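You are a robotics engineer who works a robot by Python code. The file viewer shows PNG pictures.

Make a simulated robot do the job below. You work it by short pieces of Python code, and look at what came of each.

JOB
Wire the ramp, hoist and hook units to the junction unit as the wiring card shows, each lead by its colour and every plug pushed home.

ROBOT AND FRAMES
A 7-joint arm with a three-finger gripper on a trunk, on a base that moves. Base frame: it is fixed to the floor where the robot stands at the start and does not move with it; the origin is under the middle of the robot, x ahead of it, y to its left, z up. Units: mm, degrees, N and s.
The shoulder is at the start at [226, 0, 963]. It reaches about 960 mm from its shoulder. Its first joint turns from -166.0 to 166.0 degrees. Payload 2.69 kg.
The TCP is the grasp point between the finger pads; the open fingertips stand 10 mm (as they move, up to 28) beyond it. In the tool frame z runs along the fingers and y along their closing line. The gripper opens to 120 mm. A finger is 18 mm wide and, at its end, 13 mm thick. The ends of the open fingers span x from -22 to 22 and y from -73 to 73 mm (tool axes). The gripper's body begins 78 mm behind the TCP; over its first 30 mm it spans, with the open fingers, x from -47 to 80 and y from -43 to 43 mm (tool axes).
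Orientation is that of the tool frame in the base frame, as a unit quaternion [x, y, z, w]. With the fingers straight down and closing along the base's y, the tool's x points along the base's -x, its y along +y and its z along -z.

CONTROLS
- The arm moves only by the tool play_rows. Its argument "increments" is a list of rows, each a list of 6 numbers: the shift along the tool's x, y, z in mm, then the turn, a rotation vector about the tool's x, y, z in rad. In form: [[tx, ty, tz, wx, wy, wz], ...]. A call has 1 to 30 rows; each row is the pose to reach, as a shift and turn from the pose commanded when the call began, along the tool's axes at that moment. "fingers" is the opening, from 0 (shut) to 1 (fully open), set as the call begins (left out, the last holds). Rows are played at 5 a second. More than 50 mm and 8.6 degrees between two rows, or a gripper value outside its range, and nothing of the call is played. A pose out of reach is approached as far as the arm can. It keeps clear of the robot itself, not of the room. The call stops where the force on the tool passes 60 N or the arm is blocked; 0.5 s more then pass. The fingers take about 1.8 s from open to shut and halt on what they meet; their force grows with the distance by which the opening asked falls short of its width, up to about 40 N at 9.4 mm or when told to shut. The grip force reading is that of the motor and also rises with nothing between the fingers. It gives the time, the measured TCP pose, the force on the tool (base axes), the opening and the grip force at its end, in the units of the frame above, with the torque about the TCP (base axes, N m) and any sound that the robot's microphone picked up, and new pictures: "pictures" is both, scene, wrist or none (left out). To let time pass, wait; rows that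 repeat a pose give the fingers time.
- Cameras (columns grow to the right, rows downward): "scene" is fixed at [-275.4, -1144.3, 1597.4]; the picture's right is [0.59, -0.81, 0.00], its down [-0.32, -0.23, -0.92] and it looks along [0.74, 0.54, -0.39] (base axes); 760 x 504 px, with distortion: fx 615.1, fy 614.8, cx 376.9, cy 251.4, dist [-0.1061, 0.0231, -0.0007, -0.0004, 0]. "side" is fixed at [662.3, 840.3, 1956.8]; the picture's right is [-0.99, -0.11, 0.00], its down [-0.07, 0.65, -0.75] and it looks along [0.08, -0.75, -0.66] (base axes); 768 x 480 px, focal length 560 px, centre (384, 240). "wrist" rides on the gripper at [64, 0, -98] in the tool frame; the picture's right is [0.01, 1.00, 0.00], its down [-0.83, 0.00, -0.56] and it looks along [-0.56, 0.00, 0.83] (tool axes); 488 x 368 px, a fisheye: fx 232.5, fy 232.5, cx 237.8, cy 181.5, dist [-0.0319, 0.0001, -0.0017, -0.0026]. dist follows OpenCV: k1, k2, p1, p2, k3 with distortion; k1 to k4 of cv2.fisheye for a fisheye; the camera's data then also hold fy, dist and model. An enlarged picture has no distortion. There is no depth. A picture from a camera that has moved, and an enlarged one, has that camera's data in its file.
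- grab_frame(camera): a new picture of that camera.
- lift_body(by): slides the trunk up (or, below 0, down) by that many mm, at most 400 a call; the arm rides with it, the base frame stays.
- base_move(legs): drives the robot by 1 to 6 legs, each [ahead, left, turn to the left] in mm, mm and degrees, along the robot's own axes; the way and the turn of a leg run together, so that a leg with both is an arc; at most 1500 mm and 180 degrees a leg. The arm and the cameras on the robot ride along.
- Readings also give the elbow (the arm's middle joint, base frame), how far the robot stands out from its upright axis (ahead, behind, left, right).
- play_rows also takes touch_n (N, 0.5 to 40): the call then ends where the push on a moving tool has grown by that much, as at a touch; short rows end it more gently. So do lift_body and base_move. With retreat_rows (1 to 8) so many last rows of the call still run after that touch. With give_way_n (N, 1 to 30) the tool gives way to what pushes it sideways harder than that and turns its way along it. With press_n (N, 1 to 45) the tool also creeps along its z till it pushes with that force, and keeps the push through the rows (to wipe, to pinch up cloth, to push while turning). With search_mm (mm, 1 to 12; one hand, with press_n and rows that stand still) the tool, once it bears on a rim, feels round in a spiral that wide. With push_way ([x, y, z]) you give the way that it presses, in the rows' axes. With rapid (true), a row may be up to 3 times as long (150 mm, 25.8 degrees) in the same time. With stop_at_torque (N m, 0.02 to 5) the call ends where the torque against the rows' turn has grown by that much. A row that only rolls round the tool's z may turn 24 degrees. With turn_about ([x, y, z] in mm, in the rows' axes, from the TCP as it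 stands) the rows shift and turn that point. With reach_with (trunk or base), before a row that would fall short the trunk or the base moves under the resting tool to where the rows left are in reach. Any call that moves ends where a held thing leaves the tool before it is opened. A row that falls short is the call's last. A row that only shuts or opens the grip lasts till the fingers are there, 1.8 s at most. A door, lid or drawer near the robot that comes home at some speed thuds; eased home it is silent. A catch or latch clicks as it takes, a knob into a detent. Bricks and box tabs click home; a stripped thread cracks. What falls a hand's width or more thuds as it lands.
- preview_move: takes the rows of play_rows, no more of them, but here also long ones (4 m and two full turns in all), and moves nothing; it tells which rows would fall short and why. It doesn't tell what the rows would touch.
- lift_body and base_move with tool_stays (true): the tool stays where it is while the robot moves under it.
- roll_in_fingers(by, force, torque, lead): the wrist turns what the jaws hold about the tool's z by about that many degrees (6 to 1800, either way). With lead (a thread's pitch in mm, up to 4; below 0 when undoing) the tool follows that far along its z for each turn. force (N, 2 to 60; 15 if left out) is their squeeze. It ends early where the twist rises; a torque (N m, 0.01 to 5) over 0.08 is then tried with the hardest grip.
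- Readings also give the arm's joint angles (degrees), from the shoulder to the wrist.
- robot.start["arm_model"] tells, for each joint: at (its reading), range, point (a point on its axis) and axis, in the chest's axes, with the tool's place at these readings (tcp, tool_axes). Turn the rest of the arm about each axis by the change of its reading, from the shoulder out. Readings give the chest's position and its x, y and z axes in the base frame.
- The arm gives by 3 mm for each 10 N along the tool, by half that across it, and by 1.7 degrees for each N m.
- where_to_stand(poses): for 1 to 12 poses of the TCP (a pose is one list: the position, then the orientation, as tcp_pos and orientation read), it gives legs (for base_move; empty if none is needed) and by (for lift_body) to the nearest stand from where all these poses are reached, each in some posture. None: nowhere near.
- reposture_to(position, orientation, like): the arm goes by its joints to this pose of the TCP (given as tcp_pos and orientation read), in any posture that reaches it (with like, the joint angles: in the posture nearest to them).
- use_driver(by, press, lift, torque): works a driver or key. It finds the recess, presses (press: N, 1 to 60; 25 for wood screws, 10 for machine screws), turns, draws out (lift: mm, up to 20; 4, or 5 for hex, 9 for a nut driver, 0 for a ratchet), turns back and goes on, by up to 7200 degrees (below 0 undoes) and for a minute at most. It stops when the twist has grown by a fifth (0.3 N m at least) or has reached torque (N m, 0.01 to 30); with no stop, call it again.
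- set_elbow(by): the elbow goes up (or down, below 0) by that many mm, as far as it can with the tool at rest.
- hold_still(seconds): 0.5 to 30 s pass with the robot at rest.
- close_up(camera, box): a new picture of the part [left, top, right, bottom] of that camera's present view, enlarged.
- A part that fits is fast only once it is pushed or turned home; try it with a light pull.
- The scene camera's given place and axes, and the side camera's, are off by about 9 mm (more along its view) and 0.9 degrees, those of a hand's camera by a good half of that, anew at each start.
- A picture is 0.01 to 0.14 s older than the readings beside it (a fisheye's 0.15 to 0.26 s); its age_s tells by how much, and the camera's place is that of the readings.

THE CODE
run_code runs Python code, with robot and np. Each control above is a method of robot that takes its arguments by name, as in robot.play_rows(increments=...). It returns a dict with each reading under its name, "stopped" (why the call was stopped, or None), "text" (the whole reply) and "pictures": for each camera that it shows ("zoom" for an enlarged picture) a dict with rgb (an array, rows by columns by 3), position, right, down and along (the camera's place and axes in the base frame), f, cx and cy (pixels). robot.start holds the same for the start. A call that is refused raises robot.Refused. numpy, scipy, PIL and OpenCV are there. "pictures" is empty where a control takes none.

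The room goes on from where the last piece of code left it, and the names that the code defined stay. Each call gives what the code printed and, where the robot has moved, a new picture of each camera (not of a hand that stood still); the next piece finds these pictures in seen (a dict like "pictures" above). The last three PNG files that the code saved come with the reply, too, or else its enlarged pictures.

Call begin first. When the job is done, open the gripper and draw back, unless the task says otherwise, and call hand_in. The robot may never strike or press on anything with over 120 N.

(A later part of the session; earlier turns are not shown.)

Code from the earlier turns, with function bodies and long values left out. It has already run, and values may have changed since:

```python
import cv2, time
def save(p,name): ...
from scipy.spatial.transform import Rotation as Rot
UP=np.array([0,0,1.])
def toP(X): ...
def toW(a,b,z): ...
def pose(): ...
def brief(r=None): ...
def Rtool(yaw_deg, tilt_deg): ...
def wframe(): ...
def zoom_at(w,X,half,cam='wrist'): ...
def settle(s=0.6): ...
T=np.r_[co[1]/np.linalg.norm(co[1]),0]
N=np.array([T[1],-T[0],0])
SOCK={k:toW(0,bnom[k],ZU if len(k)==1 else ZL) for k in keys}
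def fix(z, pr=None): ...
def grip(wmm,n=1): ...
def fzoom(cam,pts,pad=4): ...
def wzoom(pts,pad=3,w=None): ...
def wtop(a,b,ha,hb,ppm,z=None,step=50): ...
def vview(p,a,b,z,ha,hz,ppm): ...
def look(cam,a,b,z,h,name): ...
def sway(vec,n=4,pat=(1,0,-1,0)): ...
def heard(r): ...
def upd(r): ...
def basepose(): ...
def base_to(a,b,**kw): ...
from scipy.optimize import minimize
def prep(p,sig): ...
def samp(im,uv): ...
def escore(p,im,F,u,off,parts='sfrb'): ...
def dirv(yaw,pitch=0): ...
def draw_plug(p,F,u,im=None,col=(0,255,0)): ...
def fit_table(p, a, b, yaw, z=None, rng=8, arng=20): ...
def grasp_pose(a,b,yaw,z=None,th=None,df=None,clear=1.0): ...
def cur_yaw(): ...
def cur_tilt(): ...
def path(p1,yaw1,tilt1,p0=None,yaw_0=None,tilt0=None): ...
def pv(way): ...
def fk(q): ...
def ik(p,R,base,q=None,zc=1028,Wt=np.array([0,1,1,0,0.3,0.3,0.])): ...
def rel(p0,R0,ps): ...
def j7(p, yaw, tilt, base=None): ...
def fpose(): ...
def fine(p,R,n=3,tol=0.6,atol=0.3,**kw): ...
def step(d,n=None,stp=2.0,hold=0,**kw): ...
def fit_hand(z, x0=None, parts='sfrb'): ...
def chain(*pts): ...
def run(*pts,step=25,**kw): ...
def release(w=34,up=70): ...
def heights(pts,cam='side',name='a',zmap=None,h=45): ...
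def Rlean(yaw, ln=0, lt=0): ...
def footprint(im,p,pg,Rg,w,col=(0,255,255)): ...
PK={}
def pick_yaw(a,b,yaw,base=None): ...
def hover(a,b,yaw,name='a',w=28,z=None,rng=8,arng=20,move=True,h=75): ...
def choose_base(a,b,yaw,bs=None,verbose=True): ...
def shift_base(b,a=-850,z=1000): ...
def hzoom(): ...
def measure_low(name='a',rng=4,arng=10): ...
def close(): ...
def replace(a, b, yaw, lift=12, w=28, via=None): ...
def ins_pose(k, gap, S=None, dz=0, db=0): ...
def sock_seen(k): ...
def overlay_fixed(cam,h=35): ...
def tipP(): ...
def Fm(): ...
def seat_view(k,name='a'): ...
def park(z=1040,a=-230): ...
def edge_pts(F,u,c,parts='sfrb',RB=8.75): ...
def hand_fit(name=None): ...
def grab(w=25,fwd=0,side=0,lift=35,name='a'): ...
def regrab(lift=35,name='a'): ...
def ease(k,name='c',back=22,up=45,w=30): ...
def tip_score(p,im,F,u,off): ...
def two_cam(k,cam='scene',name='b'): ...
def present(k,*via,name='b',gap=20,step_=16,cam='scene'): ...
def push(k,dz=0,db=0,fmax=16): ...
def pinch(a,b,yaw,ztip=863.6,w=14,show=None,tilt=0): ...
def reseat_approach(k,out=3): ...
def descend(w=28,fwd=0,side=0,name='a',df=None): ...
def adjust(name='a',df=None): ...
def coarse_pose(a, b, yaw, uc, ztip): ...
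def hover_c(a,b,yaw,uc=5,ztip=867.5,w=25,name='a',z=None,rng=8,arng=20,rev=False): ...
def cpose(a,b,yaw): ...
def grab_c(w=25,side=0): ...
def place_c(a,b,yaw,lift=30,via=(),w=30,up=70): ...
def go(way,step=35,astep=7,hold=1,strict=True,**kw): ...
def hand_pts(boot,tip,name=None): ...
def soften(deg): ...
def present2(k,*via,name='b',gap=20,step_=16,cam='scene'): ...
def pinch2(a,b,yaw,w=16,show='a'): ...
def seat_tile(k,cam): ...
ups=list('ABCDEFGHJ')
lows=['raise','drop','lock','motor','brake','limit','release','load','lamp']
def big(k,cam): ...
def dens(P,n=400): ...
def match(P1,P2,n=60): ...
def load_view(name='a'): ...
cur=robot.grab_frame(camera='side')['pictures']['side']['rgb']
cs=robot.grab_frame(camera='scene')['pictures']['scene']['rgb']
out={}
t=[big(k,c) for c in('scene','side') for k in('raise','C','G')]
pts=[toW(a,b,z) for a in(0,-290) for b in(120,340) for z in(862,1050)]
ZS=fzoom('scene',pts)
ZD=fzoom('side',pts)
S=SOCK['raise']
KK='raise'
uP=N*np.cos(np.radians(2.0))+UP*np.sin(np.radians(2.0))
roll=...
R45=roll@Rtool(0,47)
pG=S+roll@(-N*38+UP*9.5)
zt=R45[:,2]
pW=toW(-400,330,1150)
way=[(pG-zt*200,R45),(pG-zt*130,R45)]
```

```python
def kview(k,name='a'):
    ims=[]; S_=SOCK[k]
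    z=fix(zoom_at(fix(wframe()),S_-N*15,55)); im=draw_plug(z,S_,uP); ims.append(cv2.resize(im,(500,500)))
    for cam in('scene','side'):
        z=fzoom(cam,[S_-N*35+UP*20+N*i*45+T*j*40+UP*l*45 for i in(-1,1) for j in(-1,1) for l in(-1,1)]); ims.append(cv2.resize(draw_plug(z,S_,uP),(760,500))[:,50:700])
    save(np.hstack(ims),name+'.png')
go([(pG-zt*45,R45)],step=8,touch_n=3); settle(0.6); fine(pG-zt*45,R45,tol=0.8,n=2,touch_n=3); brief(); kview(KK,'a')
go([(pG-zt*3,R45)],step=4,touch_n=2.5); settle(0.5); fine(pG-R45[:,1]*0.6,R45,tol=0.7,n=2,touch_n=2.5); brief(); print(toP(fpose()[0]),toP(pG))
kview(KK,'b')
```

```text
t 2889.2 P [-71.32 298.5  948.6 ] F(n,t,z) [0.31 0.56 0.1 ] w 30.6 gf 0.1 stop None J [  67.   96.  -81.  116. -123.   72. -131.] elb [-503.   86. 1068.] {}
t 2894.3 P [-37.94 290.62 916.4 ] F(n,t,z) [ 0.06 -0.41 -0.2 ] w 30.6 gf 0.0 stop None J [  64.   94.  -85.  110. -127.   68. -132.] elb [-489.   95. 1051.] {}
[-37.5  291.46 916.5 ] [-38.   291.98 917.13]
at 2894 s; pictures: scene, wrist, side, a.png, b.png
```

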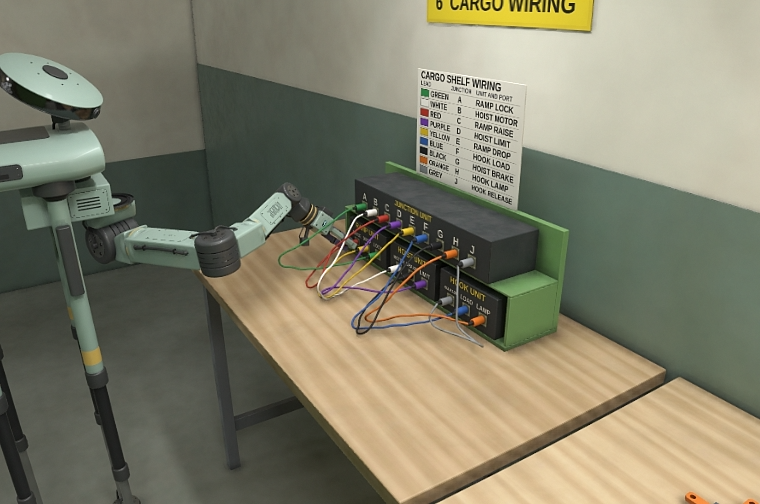

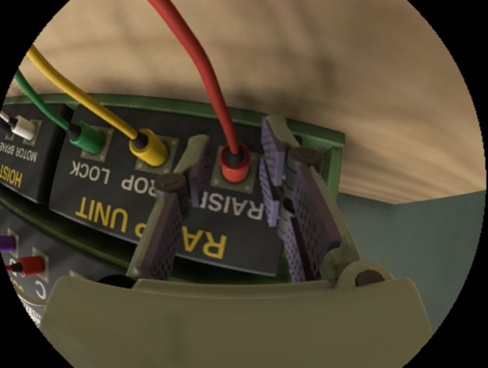

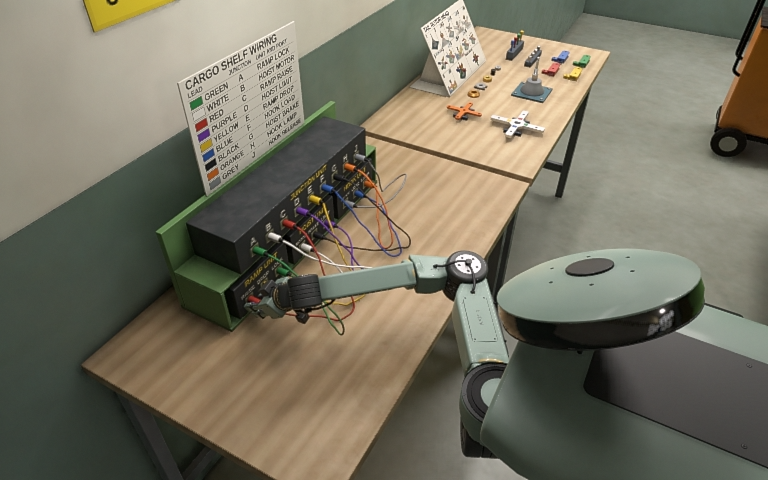

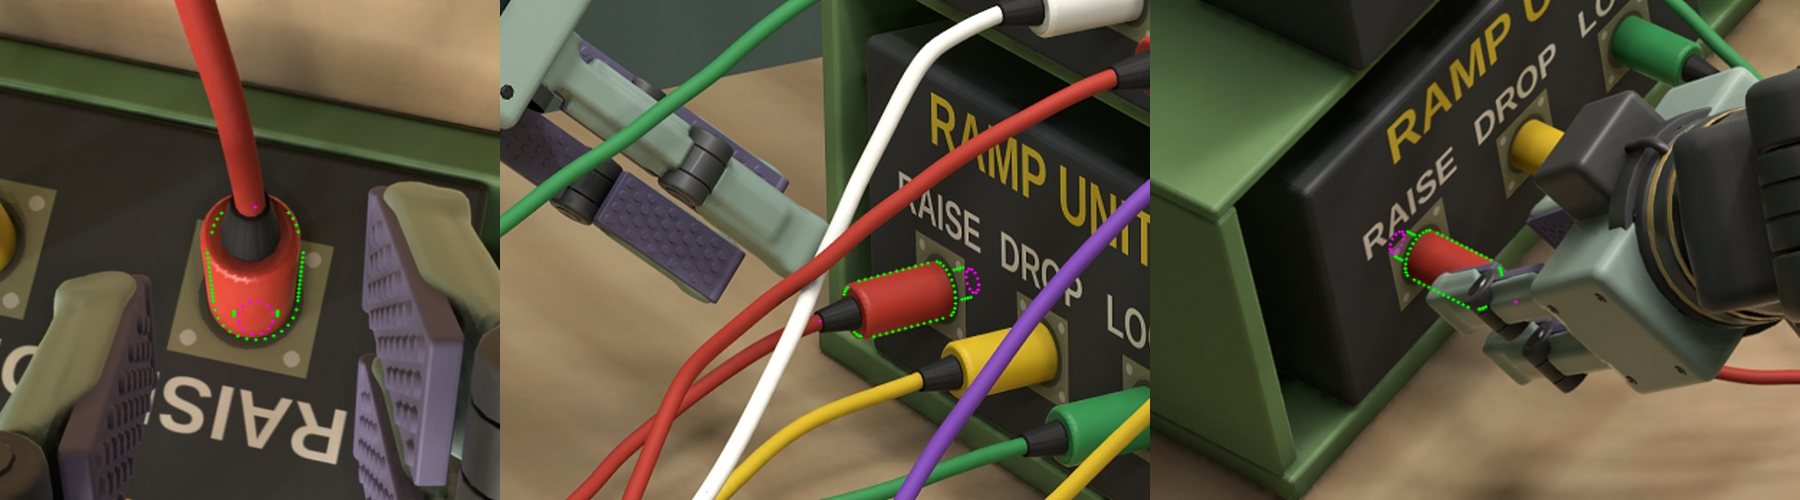

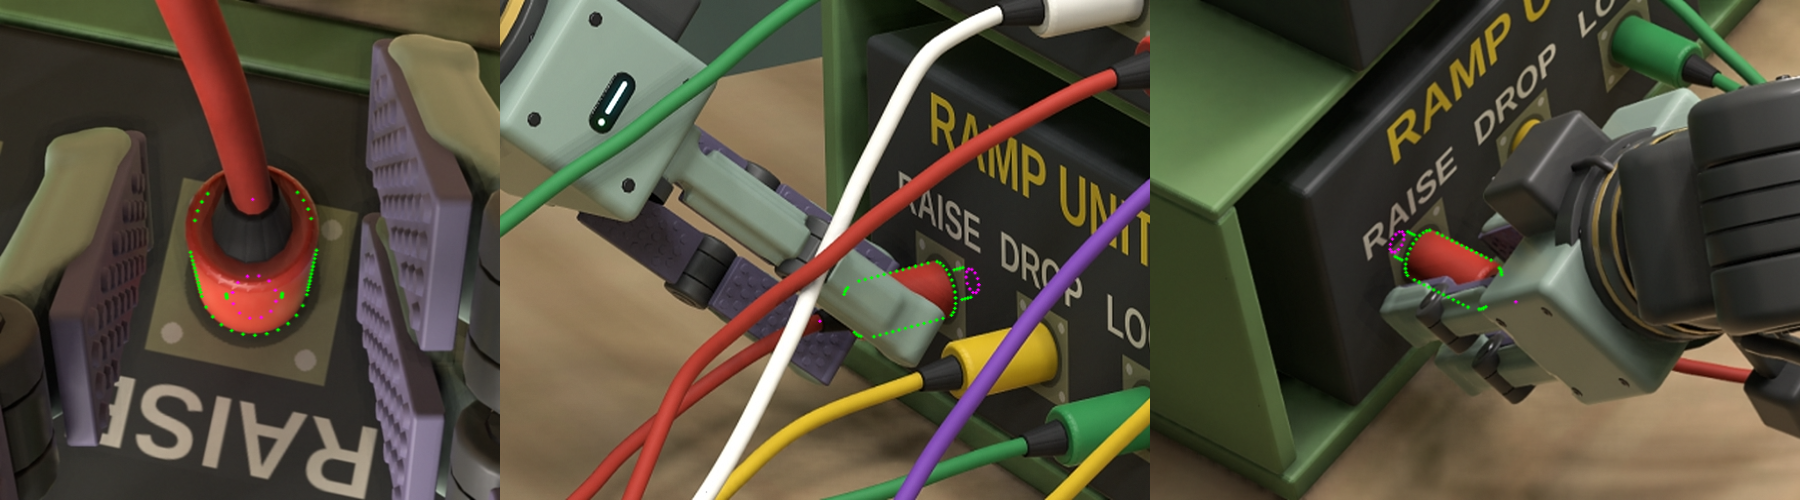

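```python
close(); print('F',Fm())
pg,Rg=fpose(); PK['Fh']=Rg.T@(S-pg); PK['uh']=Rg.T@uP
p0,R0=pose(); Q=Rot.from_rotvec(np.cross(uP,N)).as_matrix(); c=p0+(S-pg)
upd(robot.play_rows(increments=rel(p0,R0,[(c+Q@(p0-c)+N*1.0,Q@R0)]*4),touch_n=12)); print('tip',tipP()-toP(S),Fm())
for i in range(6):
    r=step(N*1.3,n=1,hold=3,touch_n=16); print('tip',tipP()-toP(S),Fm())
    if Fm()[0]<-14: break
F=Fm(); r=step(N*(F[0]*0.24)+T*F[1]*0.15+UP*F[2]*0.15,n=3,hold=3); print(Fm())
for i in range(4):
    if Fm()[0]>-3: break
    r=step(N*Fm()[0]*0.2,n=1,hold=3); print(Fm())
grip(31); settle(0.5); p,R=pose()
go([(p-R[:,2]*50,R)],step=6,touch_n=3); go([(p-R[:,2]*200,R),(toW(-300,360,1160),R)],step=15,touch_n=4); settle(0.6); brief()
t=[big(k,c) for c in('scene','side') for k in('raise','drop','A')]
save(np.vstack([np.hstack(t[:3]),np.hstack(t[3:])]),'a.png')
```

```text
closed 17.8 40.0
F [-0.21 -0.79 -0.23]
tip [11.21 -0.1  -0.06] [-1.56 -1.73 -0.43]
tip [11.    0.08  0.23] [-6.67 -0.56 -0.29]
tip [11.54 -0.01  0.01] [-9.58 -0.83 -0.52]
tip [11.25 -0.7  -0.22] [-13.58  -2.09  -0.9 ]
tip [11.25 -0.7  -0.22] [-13.89  -2.16  -0.63]
tip [11.27 -0.5   0.03] [-18.14  -2.85  -0.72]
[-8.35 -2.03 -0.32]
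[-4.36 -1.49 -0.29]
[-0.92 -0.98 -0.26]
t 2922.1 P [-298.56  359.75 1160.2 ] F(n,t,z) [0.09 0.04 0.3 ] w 30.6 gf 0.1 stop None J [  80.  112.  -38.  131.  -83.   97. -125.] elb [-597.   88. 1185.] {}
at 2922 s; pictures: scene, wrist, side, a.png
```

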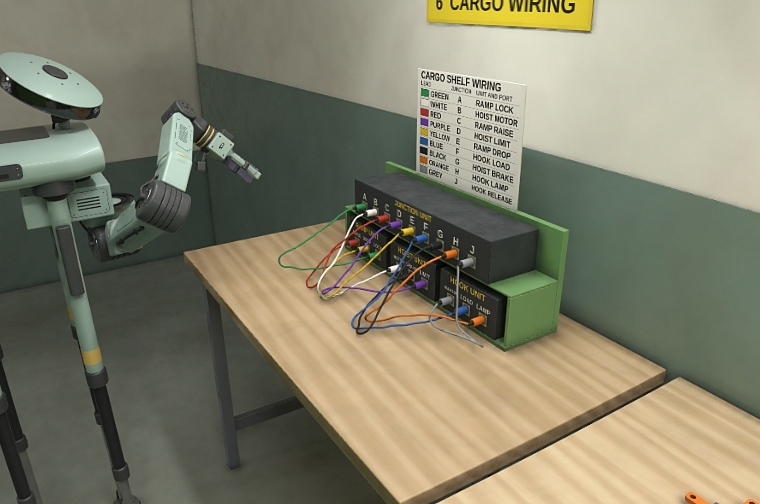

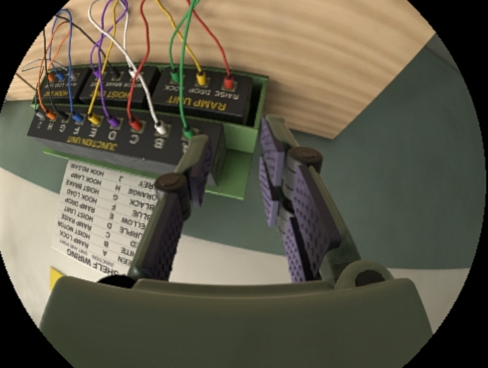

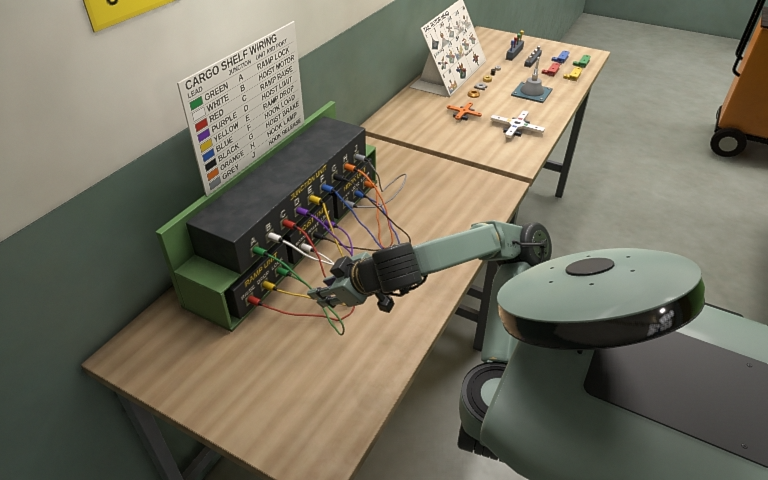

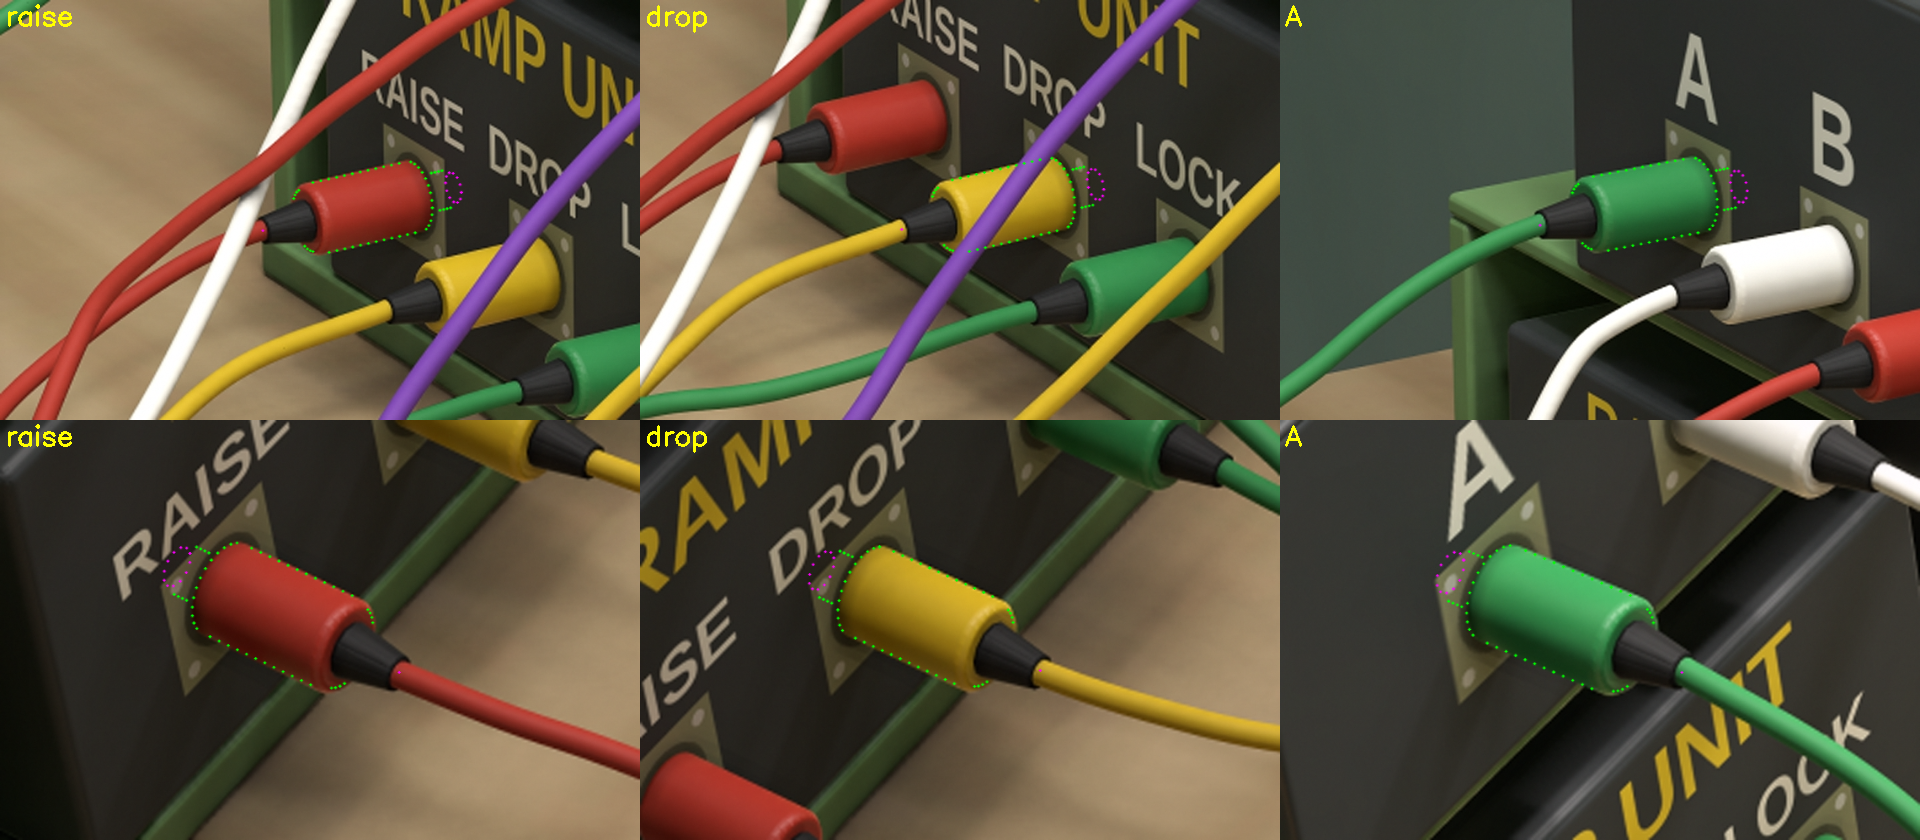

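```python
base_to(-1010,400); grip(120); settle(10); brief()
for k in ups+lows:
    S=SOCK[k]; Z=[fzoom(cam,[S-N*15+N*i*25+T*j*15+UP*l*12 for i in(-1,1) for j in(-1,1) for l in(-1,1)]) for cam in('scene','side')]
    def pl(v):
        u=N+T*np.radians(v[3])+UP*np.radians(v[4]); return S-N*v[0]+T*v[1]+UP*v[2],u/np.linalg.norm(u)
    x=np.zeros(5)
    for sig,off,sc in((0.6,0.9,1),(0.3,0.5,0.4)):
        ims=[prep(z,sig*z['f']/np.linalg.norm(S-z['position'])) for z in Z]
        f=lambda v:-sum(escore(z,im,*pl(v),off,'sfr') for z,im in zip(Z,ims))+0.01*(v[3]**2+v[4]**2)+0.05*(v[1]**2+v[2]**2)
        s=minimize(f,x,method='Nelder-Mead',options=dict(initial_simplex=x+np.vstack([np.zeros(5),np.diag([1,.5,.5,1.5,1.5])*sc]),xatol=0.02,fatol=1e-4)); x=s.x
    print(k,np.round(x[[0,3,4]],2),'before',round(out[k][0],2))
z2=robot.close_up(camera='scene',box=[270,165,530,365])['pictures']['zoom']['rgb']
save(cv2.resize(z2,None,fx=1.6,fy=1.6,interpolation=cv2.INTER_CUBIC),'a.png')
```

```text
base [-1010.1   400.2     0.1] None
t 2935.9 P [-410.12  358.74 1159.8 ] F(n,t,z) [1.39 0.58 0.4 ] w 120.1 gf 0.1 stop None J [  80.  112.  -38.  131.  -83.   96. -125.] elb [-708.   87. 1183.] {}
A [0.35 0.59 0.42] before 0.36
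B [ 0.37 -0.53  0.26] before 0.39
C [ 0.24 -0.01  1.27] before 0.24
D [ 0.17 -0.3   0.66] before 0.19
E [ 0.27 -0.1   0.49] before 0.29
F [ 0.17 -0.1   0.77] before 0.17
G [-1.36 -0.16 -0.13] before -1.47
H [ 0.26 -0.78  0.83] before 0.26
J [ 0.41 -0.12  0.86] before 0.42
raise [ 0.2  -0.    0.56] before 0.61
drop [ 0.15 -0.23  0.14] before 0.17
lock [ 0.38 -0.36 -0.02] before 0.4
motor [ 0.28 -0.04  0.88] before 0.3
brake [-0.87 -0.04  0.04] before 0.01
limit [ 0.32 -0.71  0.72] before 0.32
release [ 0.49 -0.5   0.7 ] before 0.49
load [ 0.39 -0.84  0.87] before 0.4
lamp [ 0.29 -0.69  1.31] before 0.29
at 2936 s; pictures: scene, wrist, side, a.png
```

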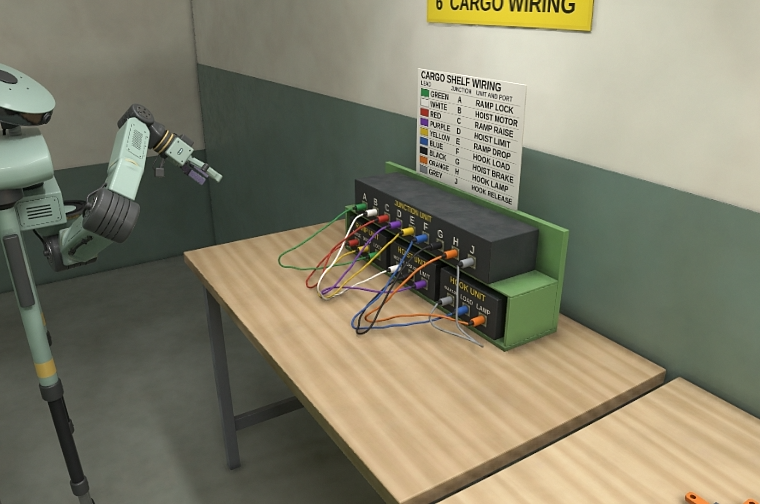

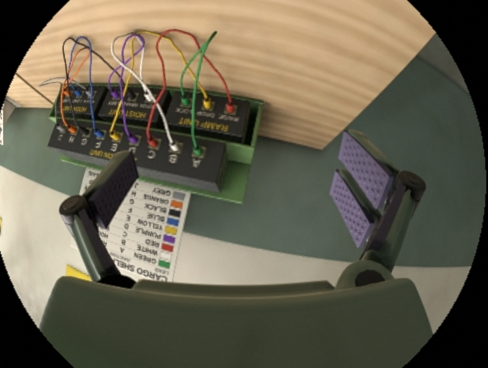

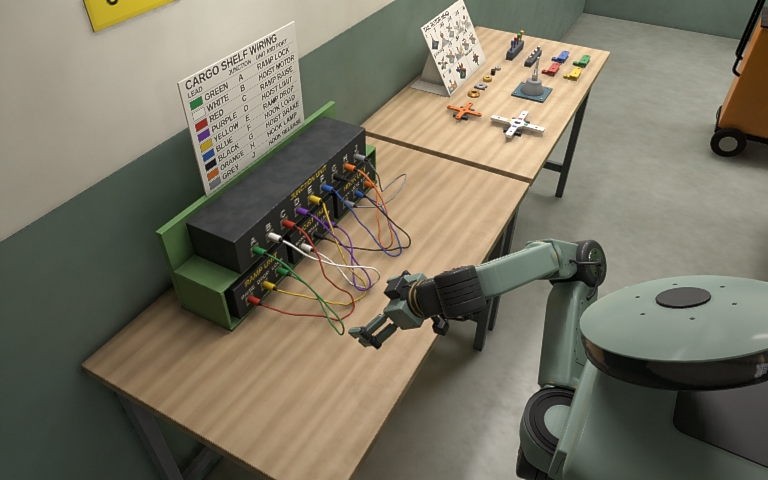

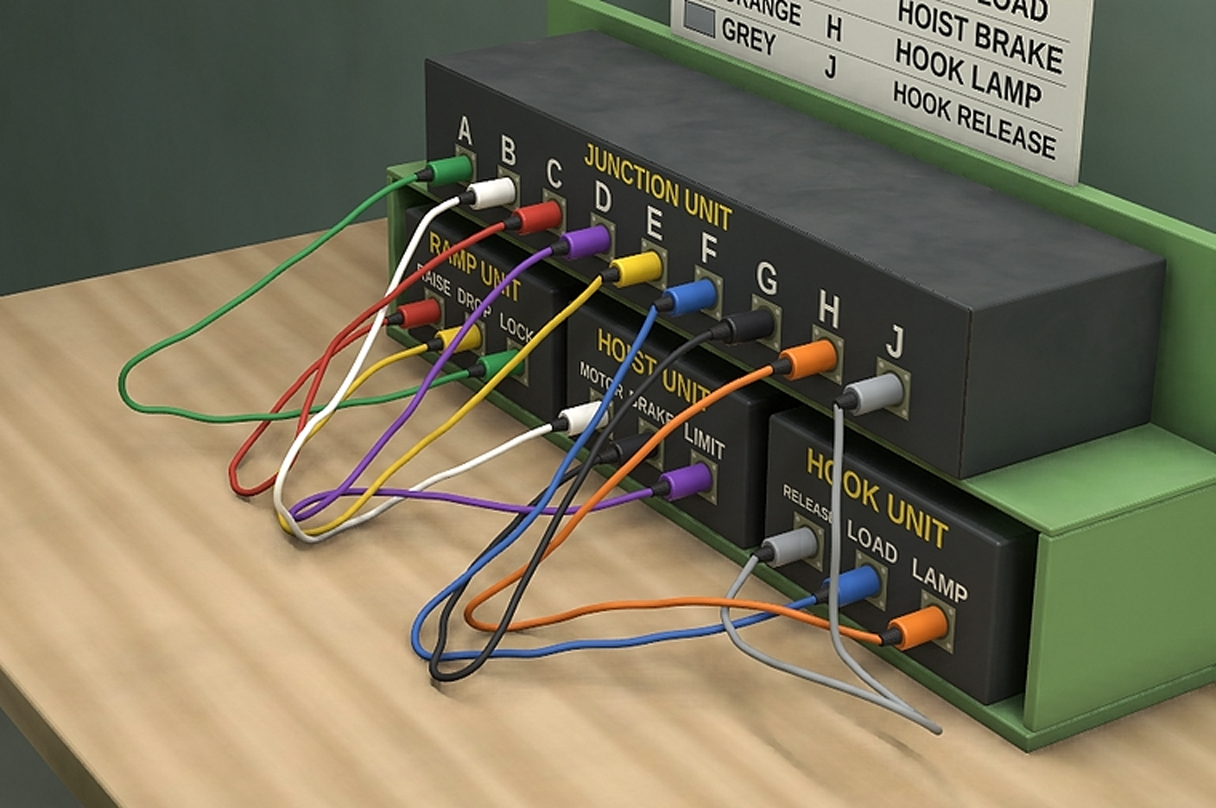

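Request:
hand_in()

```text
Handed in.
```

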